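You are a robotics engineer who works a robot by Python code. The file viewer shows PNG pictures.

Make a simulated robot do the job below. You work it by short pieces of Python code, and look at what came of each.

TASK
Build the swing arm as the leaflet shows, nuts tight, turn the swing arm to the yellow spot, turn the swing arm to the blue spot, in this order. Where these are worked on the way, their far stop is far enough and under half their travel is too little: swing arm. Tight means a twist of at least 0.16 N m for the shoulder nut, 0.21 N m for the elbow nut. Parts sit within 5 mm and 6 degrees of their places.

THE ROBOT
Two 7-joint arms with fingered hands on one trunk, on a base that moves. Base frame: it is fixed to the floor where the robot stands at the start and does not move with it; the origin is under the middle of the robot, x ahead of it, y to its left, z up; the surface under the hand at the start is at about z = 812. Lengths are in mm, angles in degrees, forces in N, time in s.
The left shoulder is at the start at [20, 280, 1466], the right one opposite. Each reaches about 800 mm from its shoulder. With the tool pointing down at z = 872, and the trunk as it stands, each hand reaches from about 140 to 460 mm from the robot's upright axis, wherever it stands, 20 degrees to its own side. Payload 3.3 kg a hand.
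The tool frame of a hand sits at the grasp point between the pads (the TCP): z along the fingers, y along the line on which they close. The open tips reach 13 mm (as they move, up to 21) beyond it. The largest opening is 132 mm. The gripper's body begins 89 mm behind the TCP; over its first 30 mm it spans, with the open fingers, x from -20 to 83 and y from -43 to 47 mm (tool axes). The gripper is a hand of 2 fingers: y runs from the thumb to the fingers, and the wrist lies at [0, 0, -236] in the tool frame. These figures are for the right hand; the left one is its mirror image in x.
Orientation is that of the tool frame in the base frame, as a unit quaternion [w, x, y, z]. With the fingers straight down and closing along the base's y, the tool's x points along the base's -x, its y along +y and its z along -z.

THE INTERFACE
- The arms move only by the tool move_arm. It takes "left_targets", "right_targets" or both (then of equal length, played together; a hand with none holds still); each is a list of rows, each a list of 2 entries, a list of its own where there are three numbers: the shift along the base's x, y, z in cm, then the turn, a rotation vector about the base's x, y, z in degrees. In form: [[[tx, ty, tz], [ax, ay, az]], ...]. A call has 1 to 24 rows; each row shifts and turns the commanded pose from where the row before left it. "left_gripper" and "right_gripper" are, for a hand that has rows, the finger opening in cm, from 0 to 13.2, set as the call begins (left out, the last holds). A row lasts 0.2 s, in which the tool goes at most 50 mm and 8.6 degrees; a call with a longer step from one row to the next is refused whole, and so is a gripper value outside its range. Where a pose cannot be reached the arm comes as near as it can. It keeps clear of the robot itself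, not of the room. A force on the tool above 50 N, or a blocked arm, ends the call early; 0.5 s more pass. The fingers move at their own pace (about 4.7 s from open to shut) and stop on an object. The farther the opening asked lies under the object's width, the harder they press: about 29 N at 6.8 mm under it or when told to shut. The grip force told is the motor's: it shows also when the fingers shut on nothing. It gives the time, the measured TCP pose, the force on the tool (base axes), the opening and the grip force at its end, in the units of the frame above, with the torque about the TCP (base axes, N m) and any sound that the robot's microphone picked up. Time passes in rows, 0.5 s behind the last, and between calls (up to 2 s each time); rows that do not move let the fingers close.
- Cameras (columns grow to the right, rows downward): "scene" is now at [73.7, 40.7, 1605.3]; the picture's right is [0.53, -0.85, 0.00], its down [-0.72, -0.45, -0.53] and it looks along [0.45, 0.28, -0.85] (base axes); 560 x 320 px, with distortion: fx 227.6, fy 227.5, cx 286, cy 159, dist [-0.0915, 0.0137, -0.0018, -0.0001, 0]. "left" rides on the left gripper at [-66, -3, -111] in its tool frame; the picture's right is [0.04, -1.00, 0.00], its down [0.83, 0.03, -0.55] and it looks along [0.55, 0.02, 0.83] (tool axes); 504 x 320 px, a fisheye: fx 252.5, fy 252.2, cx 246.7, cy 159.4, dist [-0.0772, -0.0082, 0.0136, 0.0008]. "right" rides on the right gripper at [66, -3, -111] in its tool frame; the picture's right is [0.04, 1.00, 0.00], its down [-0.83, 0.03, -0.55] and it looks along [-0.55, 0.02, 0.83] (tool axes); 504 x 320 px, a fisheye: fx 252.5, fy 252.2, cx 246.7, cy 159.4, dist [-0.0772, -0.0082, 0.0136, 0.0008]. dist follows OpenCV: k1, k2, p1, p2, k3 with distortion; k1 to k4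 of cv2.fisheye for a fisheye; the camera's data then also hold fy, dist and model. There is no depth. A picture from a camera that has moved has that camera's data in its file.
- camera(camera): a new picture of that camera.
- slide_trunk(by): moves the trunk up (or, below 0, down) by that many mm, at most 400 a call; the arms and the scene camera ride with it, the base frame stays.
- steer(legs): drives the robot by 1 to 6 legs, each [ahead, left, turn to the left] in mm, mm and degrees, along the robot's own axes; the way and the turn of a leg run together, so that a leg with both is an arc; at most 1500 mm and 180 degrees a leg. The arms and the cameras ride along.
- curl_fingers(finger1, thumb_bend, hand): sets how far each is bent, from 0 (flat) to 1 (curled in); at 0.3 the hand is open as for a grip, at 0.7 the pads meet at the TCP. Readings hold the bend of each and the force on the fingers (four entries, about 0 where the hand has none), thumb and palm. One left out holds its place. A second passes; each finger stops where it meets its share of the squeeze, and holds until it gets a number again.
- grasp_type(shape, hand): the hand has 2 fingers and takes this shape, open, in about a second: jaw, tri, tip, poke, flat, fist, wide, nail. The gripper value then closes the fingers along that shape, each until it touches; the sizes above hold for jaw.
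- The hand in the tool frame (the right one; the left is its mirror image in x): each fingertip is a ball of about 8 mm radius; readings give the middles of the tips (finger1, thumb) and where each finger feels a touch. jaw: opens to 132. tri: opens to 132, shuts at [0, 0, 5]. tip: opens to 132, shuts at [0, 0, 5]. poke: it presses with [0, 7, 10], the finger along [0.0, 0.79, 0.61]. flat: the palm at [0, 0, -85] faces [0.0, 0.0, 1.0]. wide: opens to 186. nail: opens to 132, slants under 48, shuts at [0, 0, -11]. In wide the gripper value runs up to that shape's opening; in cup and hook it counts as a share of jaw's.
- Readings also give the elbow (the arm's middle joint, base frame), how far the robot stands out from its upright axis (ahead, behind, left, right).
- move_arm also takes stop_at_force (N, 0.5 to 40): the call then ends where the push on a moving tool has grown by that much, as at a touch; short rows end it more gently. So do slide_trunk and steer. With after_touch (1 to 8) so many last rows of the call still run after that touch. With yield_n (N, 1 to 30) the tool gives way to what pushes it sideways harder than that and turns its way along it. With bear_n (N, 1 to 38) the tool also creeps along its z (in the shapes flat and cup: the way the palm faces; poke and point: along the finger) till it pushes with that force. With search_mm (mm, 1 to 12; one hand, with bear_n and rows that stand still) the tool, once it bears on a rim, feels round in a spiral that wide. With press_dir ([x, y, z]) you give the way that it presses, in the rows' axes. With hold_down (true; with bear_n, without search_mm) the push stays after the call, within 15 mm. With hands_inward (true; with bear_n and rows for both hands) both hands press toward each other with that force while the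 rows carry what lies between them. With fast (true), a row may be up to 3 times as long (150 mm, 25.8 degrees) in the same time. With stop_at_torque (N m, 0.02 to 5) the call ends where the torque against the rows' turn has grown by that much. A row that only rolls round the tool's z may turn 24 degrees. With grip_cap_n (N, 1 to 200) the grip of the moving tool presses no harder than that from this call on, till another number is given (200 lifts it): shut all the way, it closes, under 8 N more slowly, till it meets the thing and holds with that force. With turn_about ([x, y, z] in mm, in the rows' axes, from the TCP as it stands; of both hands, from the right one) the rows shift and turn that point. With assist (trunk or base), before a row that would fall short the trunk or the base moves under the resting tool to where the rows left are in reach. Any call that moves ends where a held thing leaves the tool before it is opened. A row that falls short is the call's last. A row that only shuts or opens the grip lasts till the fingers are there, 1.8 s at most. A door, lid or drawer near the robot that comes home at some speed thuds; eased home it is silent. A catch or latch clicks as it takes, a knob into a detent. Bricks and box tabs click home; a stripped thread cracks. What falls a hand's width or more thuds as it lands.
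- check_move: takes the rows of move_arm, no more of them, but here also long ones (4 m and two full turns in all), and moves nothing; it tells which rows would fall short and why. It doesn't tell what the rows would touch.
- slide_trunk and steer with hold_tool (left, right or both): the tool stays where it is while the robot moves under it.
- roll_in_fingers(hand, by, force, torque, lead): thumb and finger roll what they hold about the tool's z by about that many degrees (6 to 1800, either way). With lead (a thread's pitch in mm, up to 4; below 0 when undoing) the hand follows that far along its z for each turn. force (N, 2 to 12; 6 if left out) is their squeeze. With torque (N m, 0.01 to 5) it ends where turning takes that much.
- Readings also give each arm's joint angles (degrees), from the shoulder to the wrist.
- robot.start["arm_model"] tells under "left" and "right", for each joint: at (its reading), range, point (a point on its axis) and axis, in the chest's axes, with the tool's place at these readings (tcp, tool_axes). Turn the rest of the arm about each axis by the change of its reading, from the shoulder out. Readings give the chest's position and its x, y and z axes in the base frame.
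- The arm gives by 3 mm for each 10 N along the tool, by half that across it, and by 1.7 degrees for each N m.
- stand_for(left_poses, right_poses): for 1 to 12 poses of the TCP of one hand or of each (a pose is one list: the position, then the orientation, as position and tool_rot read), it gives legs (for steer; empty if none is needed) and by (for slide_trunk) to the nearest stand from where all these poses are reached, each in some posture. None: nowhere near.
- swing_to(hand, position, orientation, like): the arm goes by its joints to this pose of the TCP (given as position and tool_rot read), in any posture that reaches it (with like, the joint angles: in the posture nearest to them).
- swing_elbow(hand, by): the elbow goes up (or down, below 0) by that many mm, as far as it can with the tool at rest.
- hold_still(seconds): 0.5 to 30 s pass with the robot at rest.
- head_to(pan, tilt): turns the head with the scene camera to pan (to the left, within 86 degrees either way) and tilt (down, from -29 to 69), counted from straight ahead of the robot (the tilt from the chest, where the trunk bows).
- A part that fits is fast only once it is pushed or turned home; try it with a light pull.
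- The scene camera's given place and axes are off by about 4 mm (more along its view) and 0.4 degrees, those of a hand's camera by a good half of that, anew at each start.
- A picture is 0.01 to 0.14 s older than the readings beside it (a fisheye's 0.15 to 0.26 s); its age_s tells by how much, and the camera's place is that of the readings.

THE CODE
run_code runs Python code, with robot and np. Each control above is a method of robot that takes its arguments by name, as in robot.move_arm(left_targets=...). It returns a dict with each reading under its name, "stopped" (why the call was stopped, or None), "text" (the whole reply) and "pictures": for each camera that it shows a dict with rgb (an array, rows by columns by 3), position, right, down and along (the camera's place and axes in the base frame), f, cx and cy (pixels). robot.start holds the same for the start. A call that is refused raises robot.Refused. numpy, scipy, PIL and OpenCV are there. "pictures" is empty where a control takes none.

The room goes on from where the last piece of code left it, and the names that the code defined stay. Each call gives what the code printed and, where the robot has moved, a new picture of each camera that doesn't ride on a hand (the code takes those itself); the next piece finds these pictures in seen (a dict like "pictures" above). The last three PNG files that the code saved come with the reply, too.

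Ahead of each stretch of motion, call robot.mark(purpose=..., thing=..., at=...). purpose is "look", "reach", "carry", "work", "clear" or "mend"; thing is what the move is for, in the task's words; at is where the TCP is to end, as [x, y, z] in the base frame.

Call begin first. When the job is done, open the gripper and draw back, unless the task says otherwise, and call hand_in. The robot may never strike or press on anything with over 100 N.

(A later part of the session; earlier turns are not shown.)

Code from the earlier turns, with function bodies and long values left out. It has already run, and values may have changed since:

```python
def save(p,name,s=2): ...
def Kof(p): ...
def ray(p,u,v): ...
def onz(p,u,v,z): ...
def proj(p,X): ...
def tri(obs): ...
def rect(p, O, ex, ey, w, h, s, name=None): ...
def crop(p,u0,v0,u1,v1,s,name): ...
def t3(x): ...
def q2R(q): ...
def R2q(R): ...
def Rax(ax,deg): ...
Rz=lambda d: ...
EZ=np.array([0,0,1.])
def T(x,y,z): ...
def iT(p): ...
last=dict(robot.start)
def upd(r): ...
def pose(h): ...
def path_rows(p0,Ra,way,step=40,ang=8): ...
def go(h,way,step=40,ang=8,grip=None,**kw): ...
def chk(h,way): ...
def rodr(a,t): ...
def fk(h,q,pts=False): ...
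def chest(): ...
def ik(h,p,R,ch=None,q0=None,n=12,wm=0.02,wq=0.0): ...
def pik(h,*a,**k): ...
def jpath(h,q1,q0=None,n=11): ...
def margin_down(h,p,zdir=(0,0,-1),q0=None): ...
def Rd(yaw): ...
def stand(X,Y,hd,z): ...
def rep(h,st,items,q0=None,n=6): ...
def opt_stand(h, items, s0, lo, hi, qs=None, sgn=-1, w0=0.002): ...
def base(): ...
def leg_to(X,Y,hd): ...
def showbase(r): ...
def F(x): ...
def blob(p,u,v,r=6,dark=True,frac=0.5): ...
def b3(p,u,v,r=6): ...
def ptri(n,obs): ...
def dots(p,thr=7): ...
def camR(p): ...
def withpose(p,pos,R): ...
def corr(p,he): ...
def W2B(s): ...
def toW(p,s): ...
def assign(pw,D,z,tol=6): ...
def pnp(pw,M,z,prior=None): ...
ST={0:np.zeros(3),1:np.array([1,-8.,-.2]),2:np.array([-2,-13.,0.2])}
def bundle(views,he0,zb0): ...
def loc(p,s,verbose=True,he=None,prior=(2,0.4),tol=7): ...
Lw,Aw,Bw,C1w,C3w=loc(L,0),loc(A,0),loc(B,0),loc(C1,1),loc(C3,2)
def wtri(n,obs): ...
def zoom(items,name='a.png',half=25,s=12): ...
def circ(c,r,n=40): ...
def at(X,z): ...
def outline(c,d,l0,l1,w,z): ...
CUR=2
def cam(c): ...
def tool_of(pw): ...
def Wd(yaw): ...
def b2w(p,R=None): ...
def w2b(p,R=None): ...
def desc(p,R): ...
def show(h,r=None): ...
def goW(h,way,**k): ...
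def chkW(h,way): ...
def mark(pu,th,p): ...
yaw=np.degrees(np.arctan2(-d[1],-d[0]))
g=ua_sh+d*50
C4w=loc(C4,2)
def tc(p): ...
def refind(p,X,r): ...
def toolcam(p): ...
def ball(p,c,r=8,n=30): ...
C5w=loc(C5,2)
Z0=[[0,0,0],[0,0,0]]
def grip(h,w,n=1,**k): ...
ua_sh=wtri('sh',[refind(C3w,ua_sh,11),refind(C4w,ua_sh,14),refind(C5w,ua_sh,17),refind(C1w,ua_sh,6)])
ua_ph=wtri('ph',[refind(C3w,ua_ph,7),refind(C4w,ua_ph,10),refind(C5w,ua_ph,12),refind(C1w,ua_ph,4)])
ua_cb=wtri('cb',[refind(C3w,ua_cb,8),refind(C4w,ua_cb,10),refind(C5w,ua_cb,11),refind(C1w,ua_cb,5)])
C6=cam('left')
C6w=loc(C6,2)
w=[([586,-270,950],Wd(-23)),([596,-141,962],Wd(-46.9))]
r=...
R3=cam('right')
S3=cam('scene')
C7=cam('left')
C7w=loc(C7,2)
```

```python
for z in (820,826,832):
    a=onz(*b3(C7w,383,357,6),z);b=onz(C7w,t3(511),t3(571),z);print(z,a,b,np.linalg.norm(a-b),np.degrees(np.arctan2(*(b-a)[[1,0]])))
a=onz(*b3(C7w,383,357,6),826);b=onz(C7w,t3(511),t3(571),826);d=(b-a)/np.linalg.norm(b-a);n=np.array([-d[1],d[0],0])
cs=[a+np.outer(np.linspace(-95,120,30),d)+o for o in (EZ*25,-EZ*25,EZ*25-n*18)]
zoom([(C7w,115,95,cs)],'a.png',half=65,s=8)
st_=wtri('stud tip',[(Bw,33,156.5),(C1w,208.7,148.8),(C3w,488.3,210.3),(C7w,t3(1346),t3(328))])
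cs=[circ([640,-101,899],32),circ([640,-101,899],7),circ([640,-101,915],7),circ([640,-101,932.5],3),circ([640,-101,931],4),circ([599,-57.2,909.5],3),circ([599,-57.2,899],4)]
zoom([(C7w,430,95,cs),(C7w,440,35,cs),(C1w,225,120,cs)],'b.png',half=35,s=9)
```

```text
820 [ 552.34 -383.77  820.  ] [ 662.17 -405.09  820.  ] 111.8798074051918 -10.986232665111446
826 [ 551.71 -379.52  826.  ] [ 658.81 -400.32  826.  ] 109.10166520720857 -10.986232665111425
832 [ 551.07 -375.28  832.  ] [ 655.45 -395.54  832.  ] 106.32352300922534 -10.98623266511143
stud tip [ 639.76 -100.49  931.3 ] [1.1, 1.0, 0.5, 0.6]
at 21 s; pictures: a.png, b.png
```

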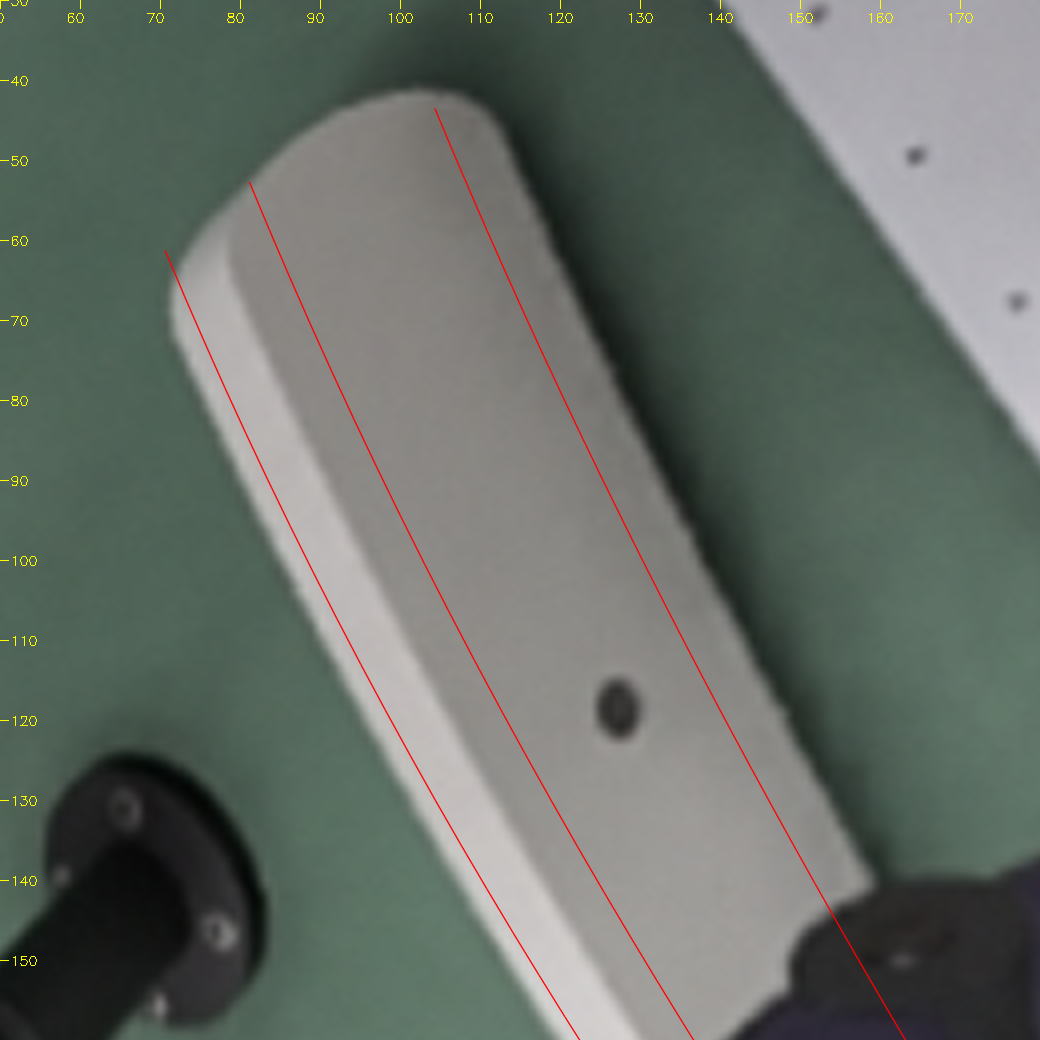

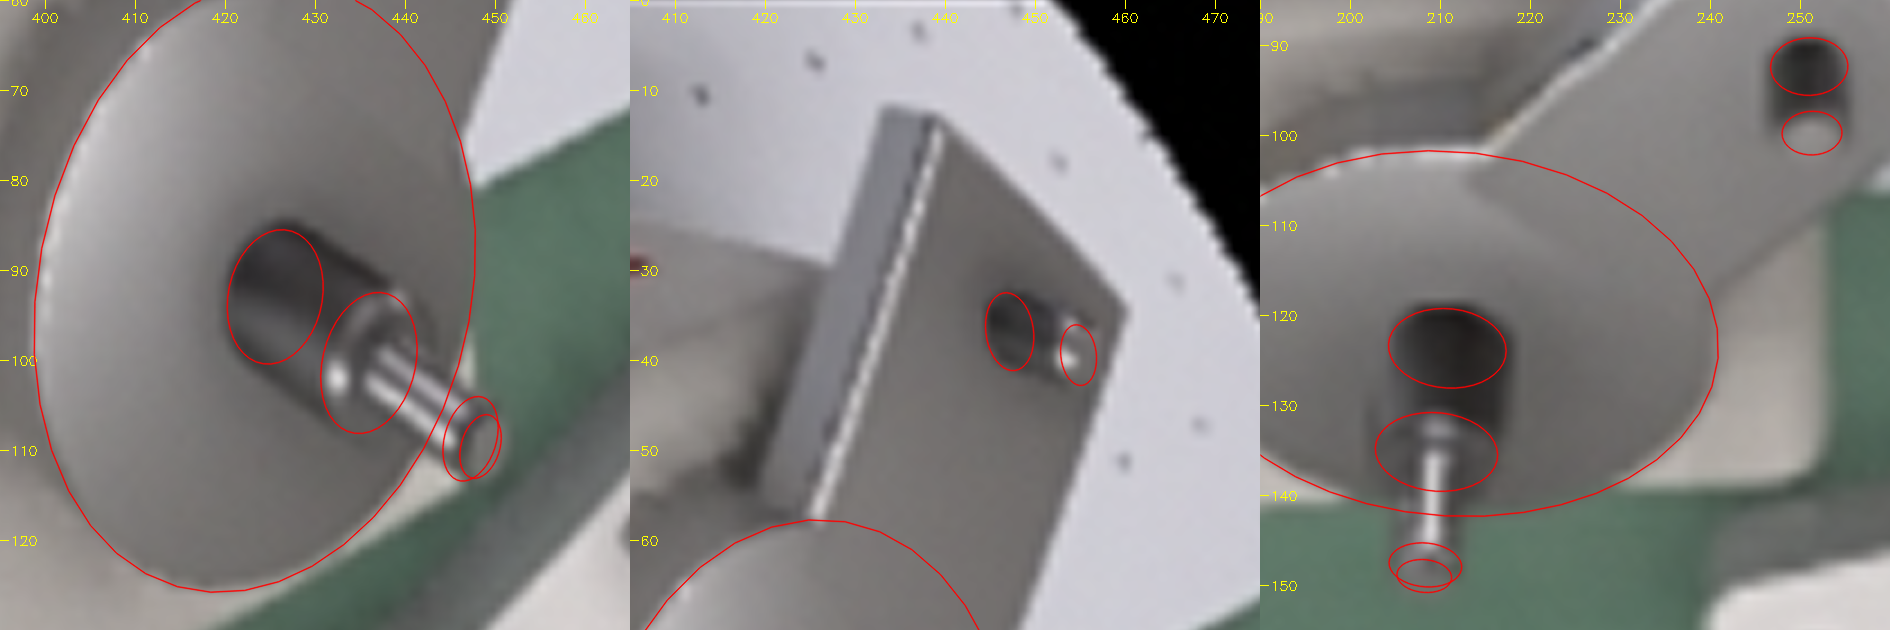

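```python
mark('mend','upper arm',[558,-376,838])
w=[([558,-376,900],Wd(-11))]
r=chkW('left',w)
r=goW('left',w,step=22,ang=4,grip=7.6)
C8=cam('left');C8w=loc(C8,2);print(desc(*tool_of(C8w)));save(C8,'a.png',3)
```

```text
every row is in reach
left fingertips at the last pose, as now bent (base frame): [[667.0, -161.0, 895.0], [656.0, -107.0, 895.0]]
left t 22.6 stop: None | W [ 555.67 -376.23  901.4 ] yaw -11.00 tiltxy [0.14 0.08] F [-0.29  0.34 -0.2 ] M [ 0.   -0.02 -0.01] w 76.1 gf 0.1 J [58.4, 30.1, -81.6, 69.5, -71.8, -22.5, 70.8] tips [[0.5, 46.2, 5.2], [-0.3, -48.0, 5.0]]
   + ["left joints allow a turn about the tool's z of: [270.0, -110.0]"]
dots 56 rms 0.06 dpos [-0.64  0.76  0.04] drotW [-0.03  0.39  0.17] sd [0.14 0.24 0.19 0.05 0.04 0.03]
W [ 554.69 -375.6   900.79] yaw -11.14 tiltxy [-0.13 -0.  ]
at 23 s; pictures: scene, a.png
```

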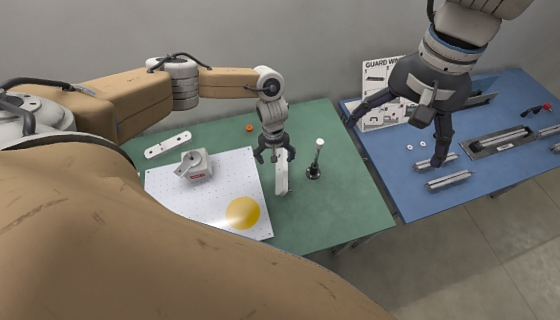

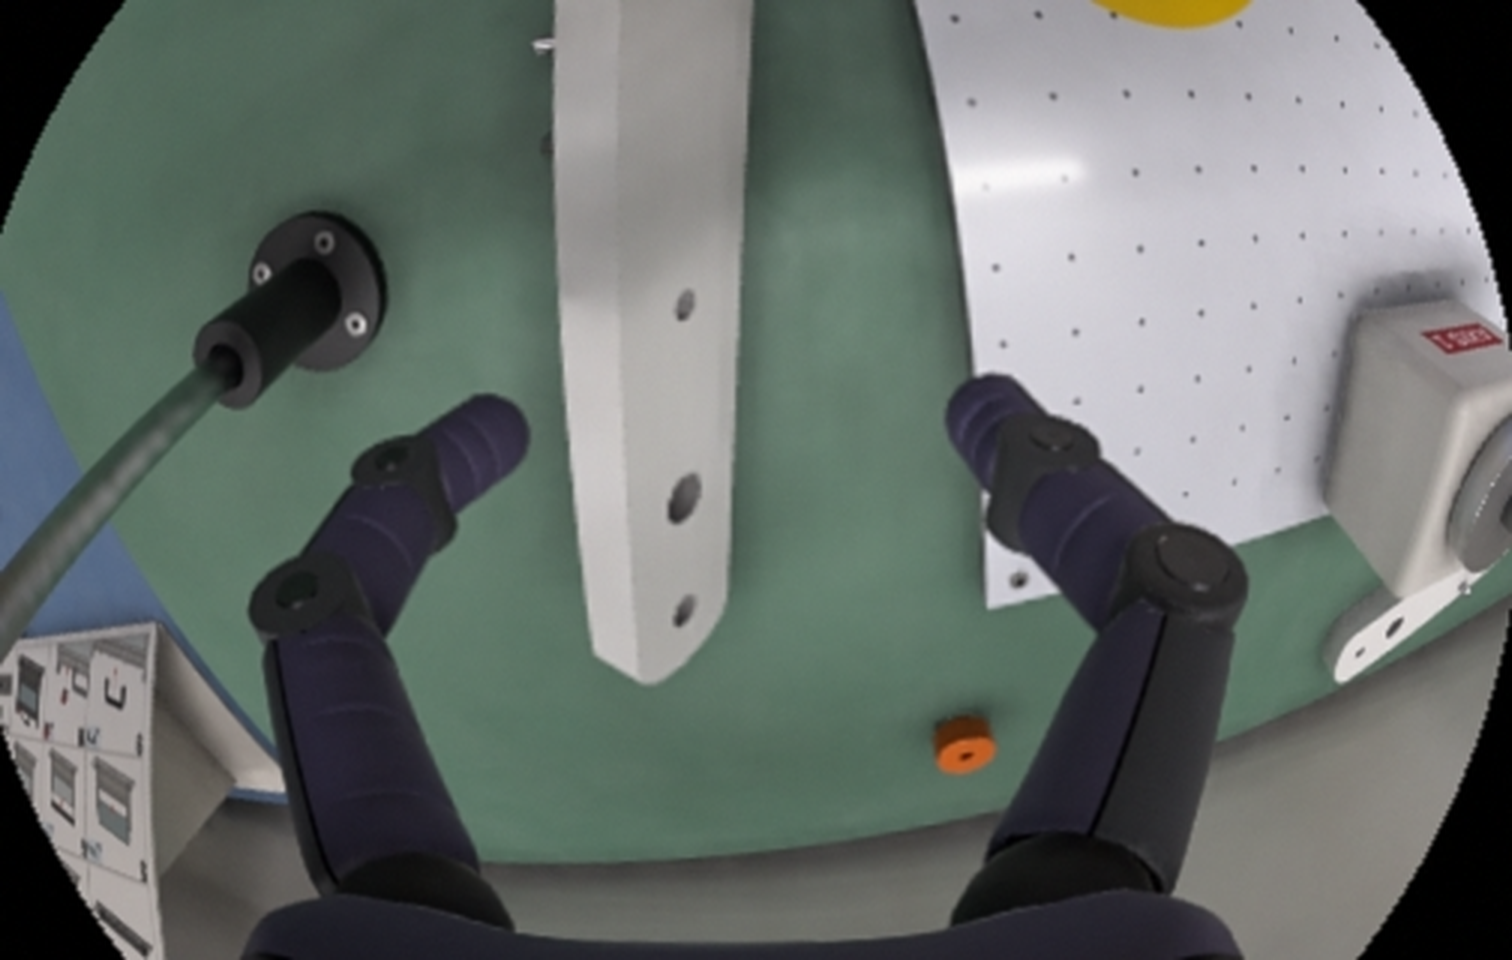

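```python
a=wtri('ph',[b3(C7w,383,357,6),(C8w,t3(685),t3(304))]);b=wtri('cb',[(C7w,t3(511),t3(571)),(C8w,t3(684),t3(610))]);print(np.linalg.norm(a-b))
d=(b-a);d[2]=0;d/=np.linalg.norm(d);n=np.array([-d[1],d[0],0]);print(np.degrees(np.arctan2(d[1],d[0])))
def edge(o1,o2):
    A_=[];b_=[]
    for p,u,v in (o1,o2):
        o,r=ray(p,t3(u),t3(v)); o2d=np.array([(o-a)@n,o[2]]); r2=np.array([r@n,r[2]]); m=np.array([r2[1],-r2[0]]); A_.append(m);b_.append(m@o2d)
    return np.linalg.solve(A_,b_)
print('bottom lower',edge((C7w,425,315),(C8w,742,290)),'bottom upper',edge((C7w,320,367),(C8w,620,300)),'top upper',edge((C7w,300,380),(C8w,560,300)))
for uv3,uv4,uv5 in [((363,228),(286,289),(229,278)),((350,143),(265,184),(204,140))]:
    wtri('rodscrew',[(C3w,t3(uv3[0]),t3(uv3[1])),(C4w,t3(uv4[0]),t3(uv4[1])),(C5w,t3(uv5[0]),t3(uv5[1]))])
org=wtri('orange',[b3(C3w,870,745,4),b3(C7w,811,677,5),b3(C8w,966,756,4),(Bw,t3(118),t3(477)),b3(C4w,886,843,4)])
```

```text
ph [ 555.24 -389.78  813.71] [2.5, 2.5]
cb [ 676.38 -423.71  801.19] [3.8, 3.8]
126.42369426844171
-15.648651157838064
bottom lower [ 15.73 793.8 ] bottom upper [-15.77 833.29] top upper [-32.86 827.83]
rodscrew [ 535.32 -496.53  808.9 ] [0.1, 0.2, 0.1]
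rodscrew [ 505.04 -496.32  809.12] [0.0, 0.1, 0.0]
orange [ 791.85 -321.45  817.79] [0.1, 1.0, 0.0, 0.7, 0.3]
at 23 s; pictures: none, as the robot has not moved
```

```python
R4=cam('right');S4=cam('scene');C9=cam('left');C9w=loc(C9,2)
for z in (826,832,838):
    h=[onz(C8w,t3(u),t3(v),z) for u,v in ((685,304),(684,499),(684,610))];print(z,h,np.linalg.norm(h[1]-h[0]),np.linalg.norm(h[2]-h[0]))
zoom([(R3,360,80),(R4,360,80)],'a.png',half=55,s=7);zoom([(S3,283,168),(S4,283,168)],'b.png',half=40,s=10);zoom([(C8,220,120),(C9,220,120)],'c.png',half=120,s=3)
```

```text
dots 55 rms 0.08 dpos [-0.63  0.8   0.07] drotW [-0.04  0.4   0.17] sd [0.15 0.25 0.2  0.05 0.04 0.03]
826 [array([ 553.46, -388.89,  826.  ]), array([ 613.76, -405.59,  826.  ]), array([ 658.46, -418.27,  826.  ])] 62.57029654278255 109.0366001976617
832 [array([ 551.4 , -387.93,  832.  ]), array([ 609.76, -404.1 ,  832.  ]), array([ 653.03, -416.37,  832.  ])] 60.56125583621253 105.53559444242563
838 [array([ 549.34, -386.97,  838.  ]), array([ 605.77, -402.6 ,  838.  ]), array([ 647.6 , -414.47,  838.  ])] 58.55221512964249 102.03458868718967
at 23 s; pictures: a.png, b.png, c.png
```

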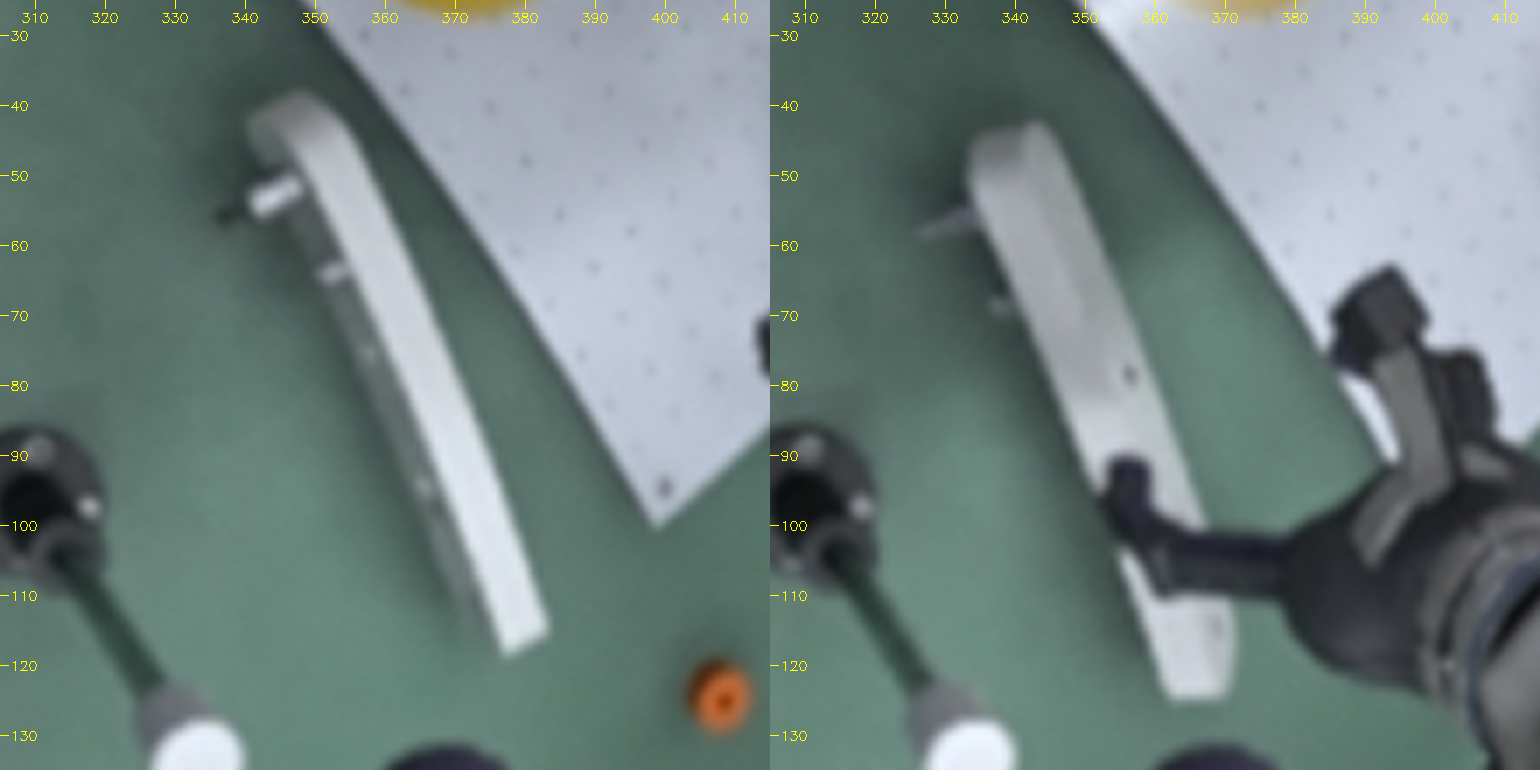

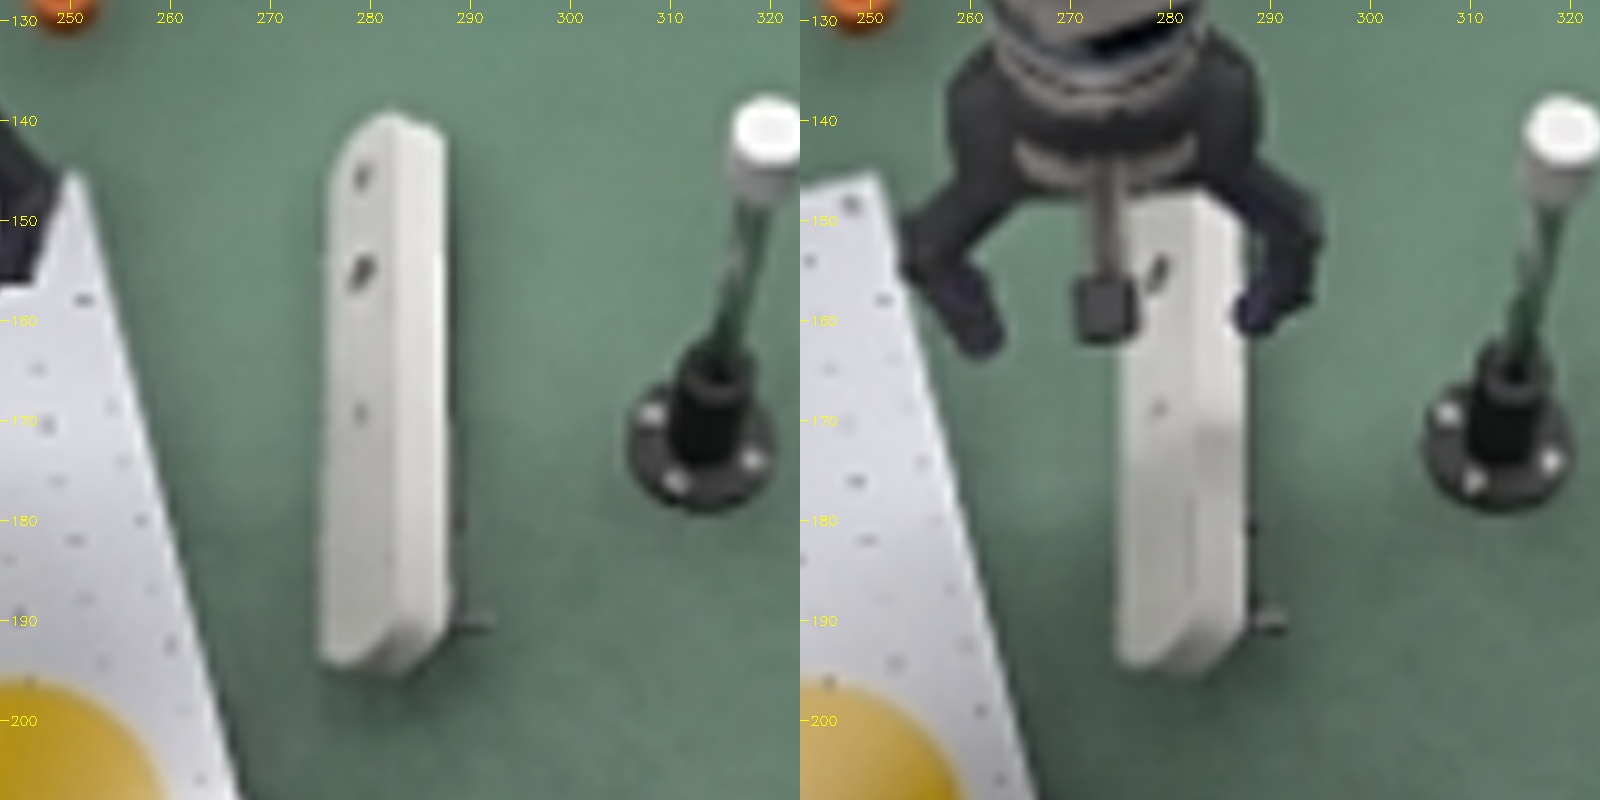

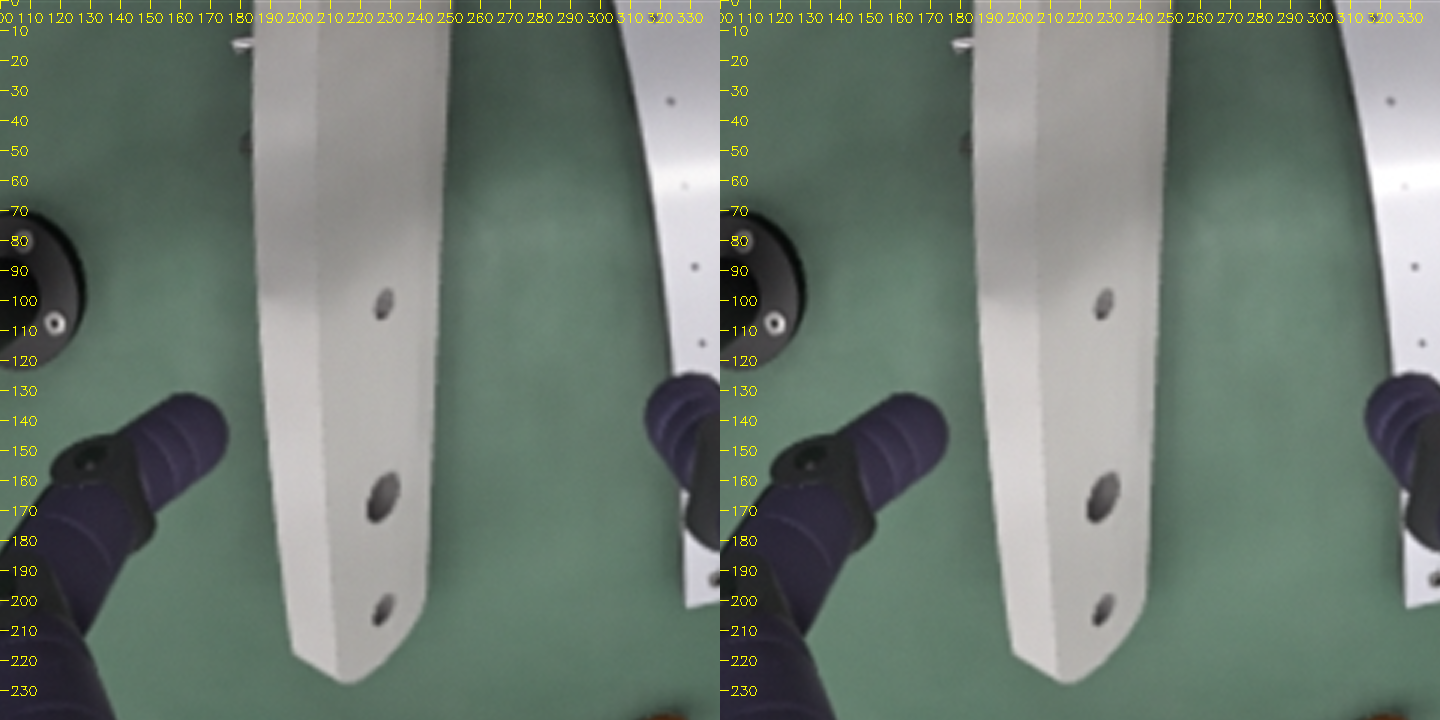

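```python
ZT=802.
d=np.array([np.cos(np.radians(-15.6)),np.sin(np.radians(-15.6)),0]);n=np.array([-d[1],d[0],0])
g=np.array([551,-387.8,838])+d*6
r=goW('left',[(g+[0,0,34],Wd(-15.6)),(g,Wd(-15.6))],step=12)
def rowsW(dp,rv=(0,0,0),n=1):
    Rb,_=W2B(ST[CUR]); return [[F(Rb@np.array(dp,float)/n/10),F(Rb@np.array(rv,float)/n)]]*n
def mv(h,rows,grip=None,**k):
    a={h+'_targets':rows}
    if grip is not None: a[h+'_gripper']=grip
    r=upd(robot.move_arm(**a,**k)); show(h,r); return r
if not r['stopped'] and np.linalg.norm(r['left_contact_force'])<3:
    r=mv('left',rowsW(n*9,n=9)+[Z0]*5,grip=0.5,grip_cap_n=16)
C10=cam('left');save(C10,'a.png',3)
```

```text
left t 24.1 stop: None | W [ 558.84 -389.66  838.2 ] yaw -15.73 tiltxy [0.15 0.07] F [-0.91  0.17  0.4 ] M [-0.01 -0.04  0.01] w 76.1 gf 0.0 J [54.9, 19.8, -86.9, 46.4, -59.6, -17.0, 53.5] tips [[0.5, 46.2, 5.2], [-0.3, -48.0, 5.0]]
   + ["left joints allow a turn about the tool's z of: [260.0, -270.0]"]
left t 27.0 stop: None | W [ 563.17 -382.59  836.9 ] yaw -15.73 tiltxy [ 0.22 -0.08] F [ 0.24 -0.97 -0.3 ] M [-0.04  0.01  0.02] w 22.0 gf 16.4 J [54.5, 22.0, -86.6, 49.0, -59.5, -17.5, 53.7] tips [[0.6, 16.9, 3.8], [0.3, -14.1, 2.6]]
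   + ['left_mean force: [0.5, -0.52, 0.28]', 'left_touch: [[-0.5, 13.1, 3.0], [0.3, -8.5, 3.7]]', 'right_mean force: [0.07, 0.1, 0.17]', "left joints allow a turn about the tool's z of: [260.0, -280.0]"]
at 27 s; pictures: scene, a.png
```

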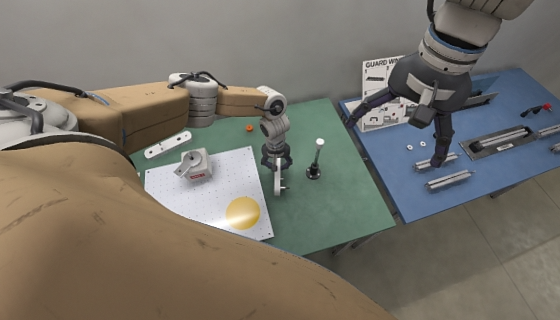

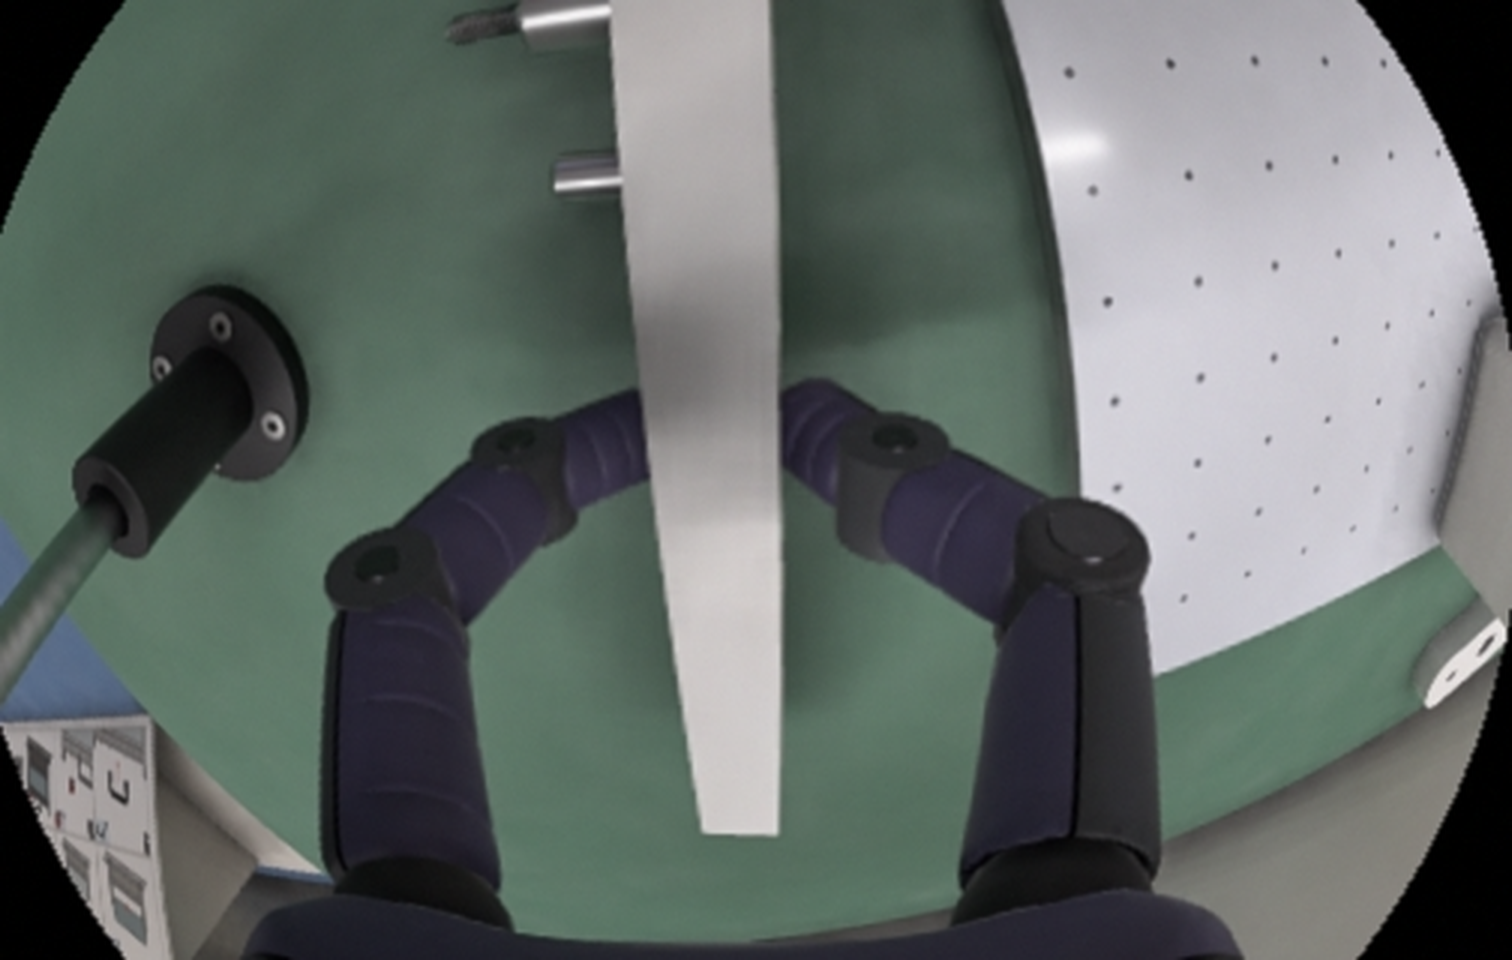

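```python
C10w=loc(C10,2);print(desc(*tool_of(C10w)))
print('thick',np.linalg.norm(onz(C10w,t3(632),t3(300),850)-onz(C10w,t3(780),t3(297),850)))
g=np.array([565,-414,837.])
r=goW('left',[([563,-386,842],Wd(-14)),(g+[0,2,5],Wd(-1)),(g,Wd(0))],step=8,ang=4)
if not r['stopped']:
    # open and carry the right fingertip on to the left
    r=mv('left',rowsW([0,0,0],n=2)+rowsW([0,22,8],n=8)+rowsW([0,31,0],n=6),grip=7.6)
C11=cam('left');C11w=loc(C11,2);print(desc(*tool_of(C11w)));save(C11,'a.png',3)
```

```text
dots 40 rms 0.04 dpos [-1.55 -0.48 -0.67] drotW [-0.08 -0.03  0.25] sd [0.11 0.17 0.15 0.05 0.04 0.03]
W [ 561.31 -382.16  836.8 ] yaw -15.61 tiltxy [ 0.2 -0.1]
thick 20.532795876536238
left t 28.7 stop: None | W [ 563.73 -414.05  837.8 ] yaw -0.11 tiltxy [-0.02 -0.11] F [-0.37  1.68 -0.3 ] M [-0.02 -0.    0.02] w 21.2 gf 15.7 J [55.7, 12.1, -83.0, 30.7, -59.7, -15.5, 60.4] tips [[0.6, 16.9, 3.8], [0.1, -12.8, 3.4]]
   + ['left_touch: [[0.3, 12.6, 2.7], [-0.5, -7.9, 4.0]]', "left joints allow a turn about the tool's z of: [280.0, -260.0]"]
left t 33.1 stop: None | W [ 565.55 -360.77  843.7 ] yaw -0.11 tiltxy [0. 0.] F [0.39 0.16 0.3 ] M [-0.03 -0.03  0.01] w 77.1 gf 0.0 J [51.3, 27.5, -79.7, 56.8, -62.2, -22.8, 68.5] tips [[-0.5, 46.6, 4.9], [-0.3, -47.6, 3.7]]
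   + ['left_touch: [[1.2, 38.8, 4.8], -]', "left joints allow a turn about the tool's z of: [280.0, -270.0]"]
dots 44 rms 0.08 dpos [-0.88 -1.12 -1.42] drotW [-0.01 -0.08  0.29] sd [0.09 0.17 0.13 0.05 0.04 0.02]
W [ 563.21 -361.44  843.37] yaw 0.10 tiltxy [ 0.15 -0.13]
at 33 s; pictures: scene, a.png
```

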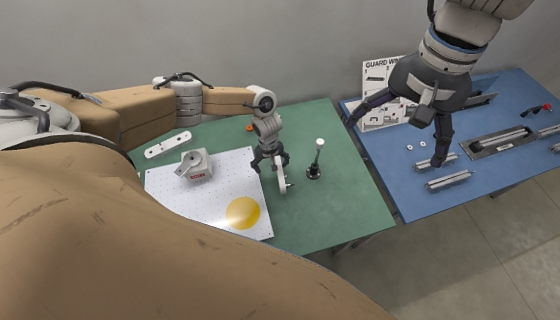

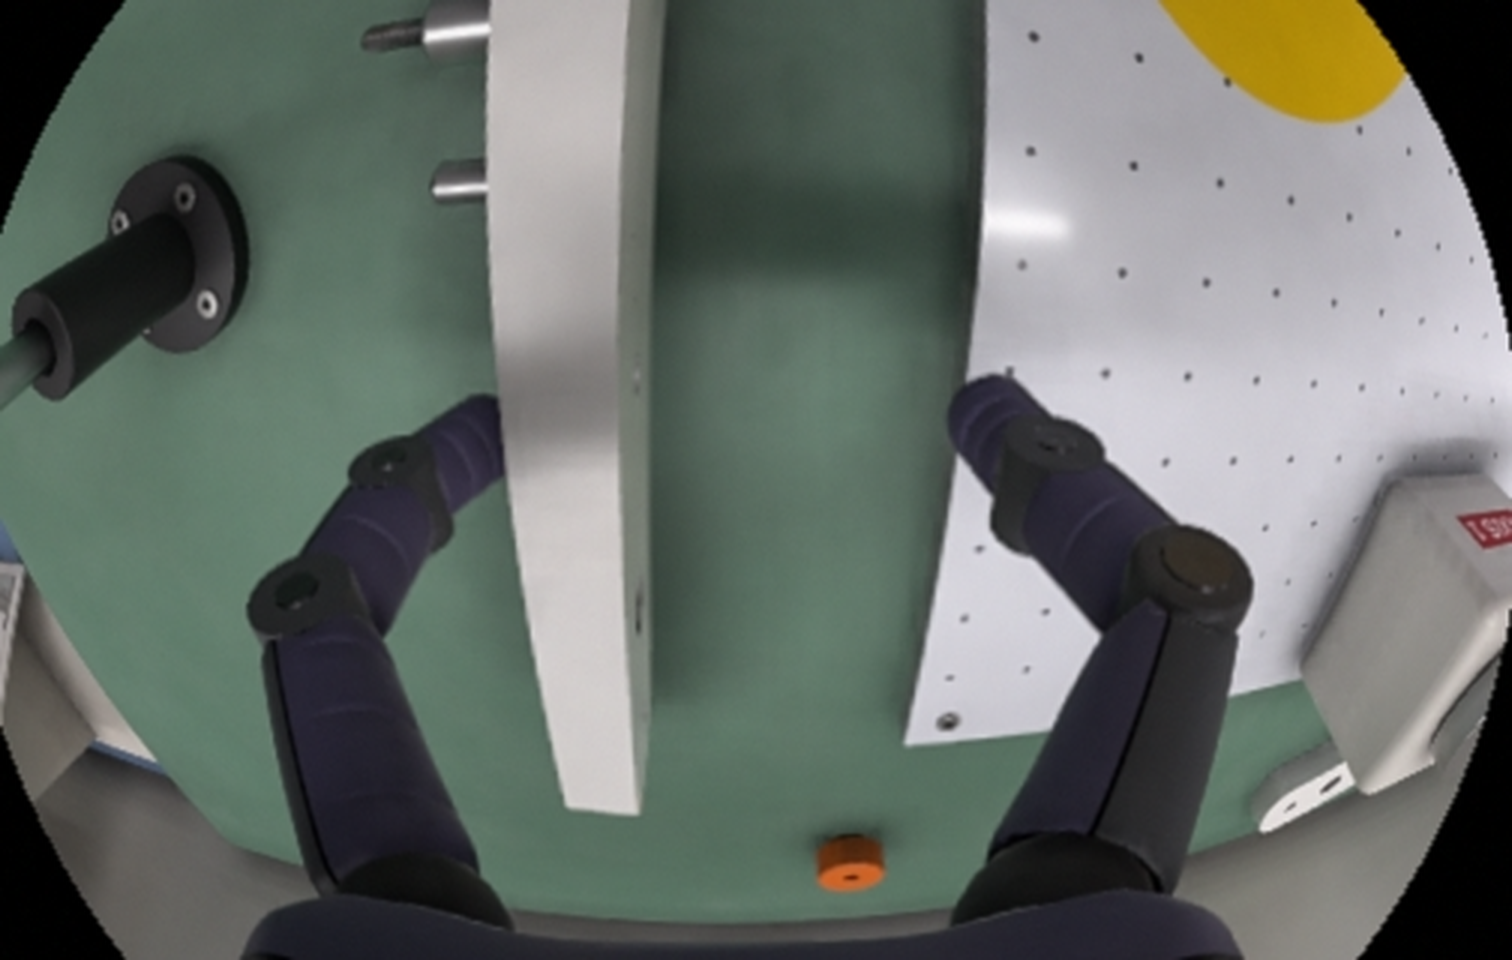

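```python
ZT=800.
e1=onz(C11w,t3(659),t3(100),800);e2=onz(C11w,t3(651),t3(650),800);a1=onz(C11w,t3(622),t3(100),850);a2=onz(C11w,t3(632),t3(700),850);print(e1,e2,a1,a2)
g=np.array([565,-421,838.]);E=np.array([565,-411,800.])
def rolled(a): R=Rax([1,0,0],-a); return (E+R@(g-E)+[0,0,1.0],R@Wd(0))
print(rolled(35))
chkW('left',[([565,-390,838],Wd(0)),(g+[0,0,3],Wd(0))]+[rolled(a) for a in (12,24,36)])
```

```text
[ 506.99 -374.73  800.  ] [ 660.87 -390.42  800.  ] [ 502.76 -374.38  850.  ] [ 624.03 -386.13  850.  ]
(array([ 565.  , -397.4 ,  837.86]), array([[ 1.  ,  0.  ,  0.  ],
       [ 0.  , -0.82, -0.57],
       [-0.  ,  0.57, -0.82]]))
every row is in reach
left fingertips at the last pose, as now bent (base frame): [[690.0, -188.0, 863.0], [660.0, -118.0, 808.0]]
at 33 s; pictures: scene
```

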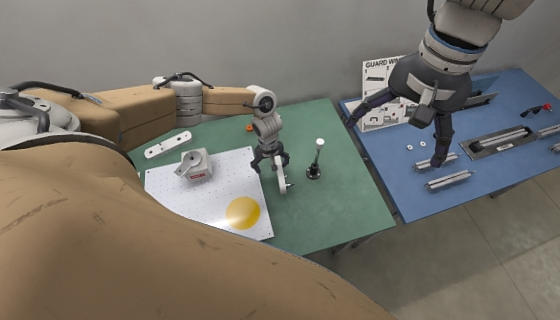

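```python
r=mv('left',rowsW([0,-29,-6],[0,0,-4],n=10)+[Z0]*3,grip=0.5,grip_cap_n=16)
if not r['stopped'] and 17<r['left_width']<26:
    r=goW('left',[([565,-395,841],Wd(-3)),(g+[0,0,3],Wd(0))]+[rolled(a) for a in (12,24,36)],step=9,ang=4)
C12=cam('left');C12w=loc(C12,2);print(desc(*tool_of(C12w)));save(C12,'a.png',3)
```

```text
left t 35.8 stop: None | W [ 562.96 -390.44  838.5 ] yaw -4.07 tiltxy [-0.14 -0.08] F [0.88 1.04 0.4 ] M [-0.01  0.02  0.03] w 16.7 gf 16.5 J [53.7, 19.5, -82.0, 43.9, -60.7, -19.0, 61.0] tips [[-0.2, 20.0, 5.4], [0.1, -9.5, 4.0]]
   + ['left_mean force: [0.2, 0.51, 0.45]', 'left_touch: [[-0.1, 14.9, 5.5], [-0.8, -5.0, 3.4]]', 'right_mean force: [0.32, 0.04, 0.29]', "left joints allow a turn about the tool's z of: [270.0, -260.0]"]
dots 44 rms 0.05 dpos [-0.97 -0.22 -0.74] drotW [-0.11 -0.02  0.29] sd [0.11 0.17 0.15 0.05 0.04 0.03]
W [ 562.14 -390.51  837.51] yaw -3.82 tiltxy [-0.14 -0.09]
at 36 s; pictures: scene, a.png
```

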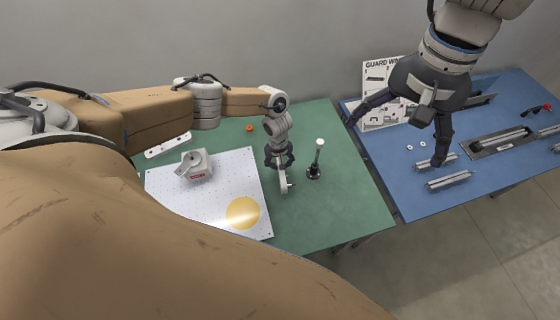

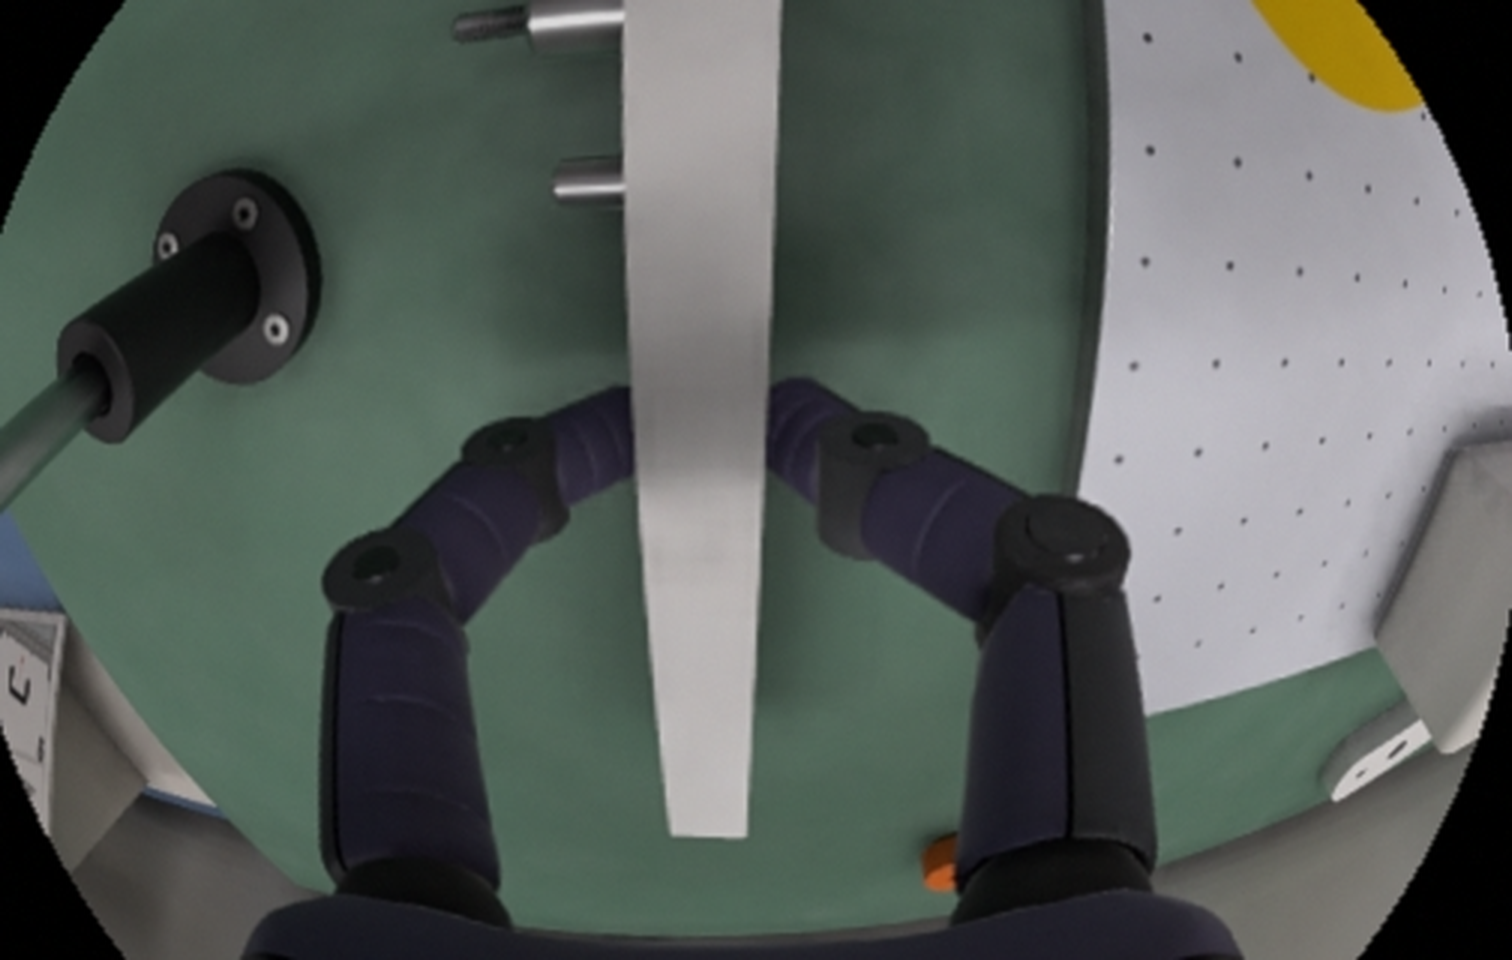

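```python
g=np.array([563,-416,838.3]);E=np.array([563,-411,800.5])
r=goW('left',[([563,-395,841.5],Wd(-3)),(g+[0,0,3],Wd(0))]+[rolled(a) for a in (13,26,39)],step=9,ang=4.5)
C12=cam('left');C12w=loc(C12,2);print(desc(*tool_of(C12w)));save(C12,'a.png',3)
S5=cam('scene');crop(S5,215,100,340,215,8,'b.png')
```

```text
left t 38.9 stop: None | W [ 564.25 -389.47  834.1 ] yaw -0.09 tiltxy [ -0.13 -38.96] F [-0.04 -0.09 -0.3 ] M [0.02 0.03 0.02] w 16.6 gf 15.9 J [29.8, 44.8, -76.8, 71.4, -11.1, -2.3, 50.2] tips [[-0.2, 20.0, 5.4], [0.1, -9.5, 4.0]]
   + ['left_touch: [[-0.6, 16.0, 5.3], [0.3, -5.3, 3.9]]', "left joints allow a turn about the tool's z of: [260.0, -230.0]"]
dots 16 rms 0.09 dpos [-0.85 -1.63 -0.11] drotW [0.24 0.08 0.19] sd [0.24 0.18 0.22 0.07 0.11 0.06]
W [ 562.41 -390.29  834.39] yaw 0.04 tiltxy [ -0.03 -38.57]
at 39 s; pictures: scene, a.png, b.png
```

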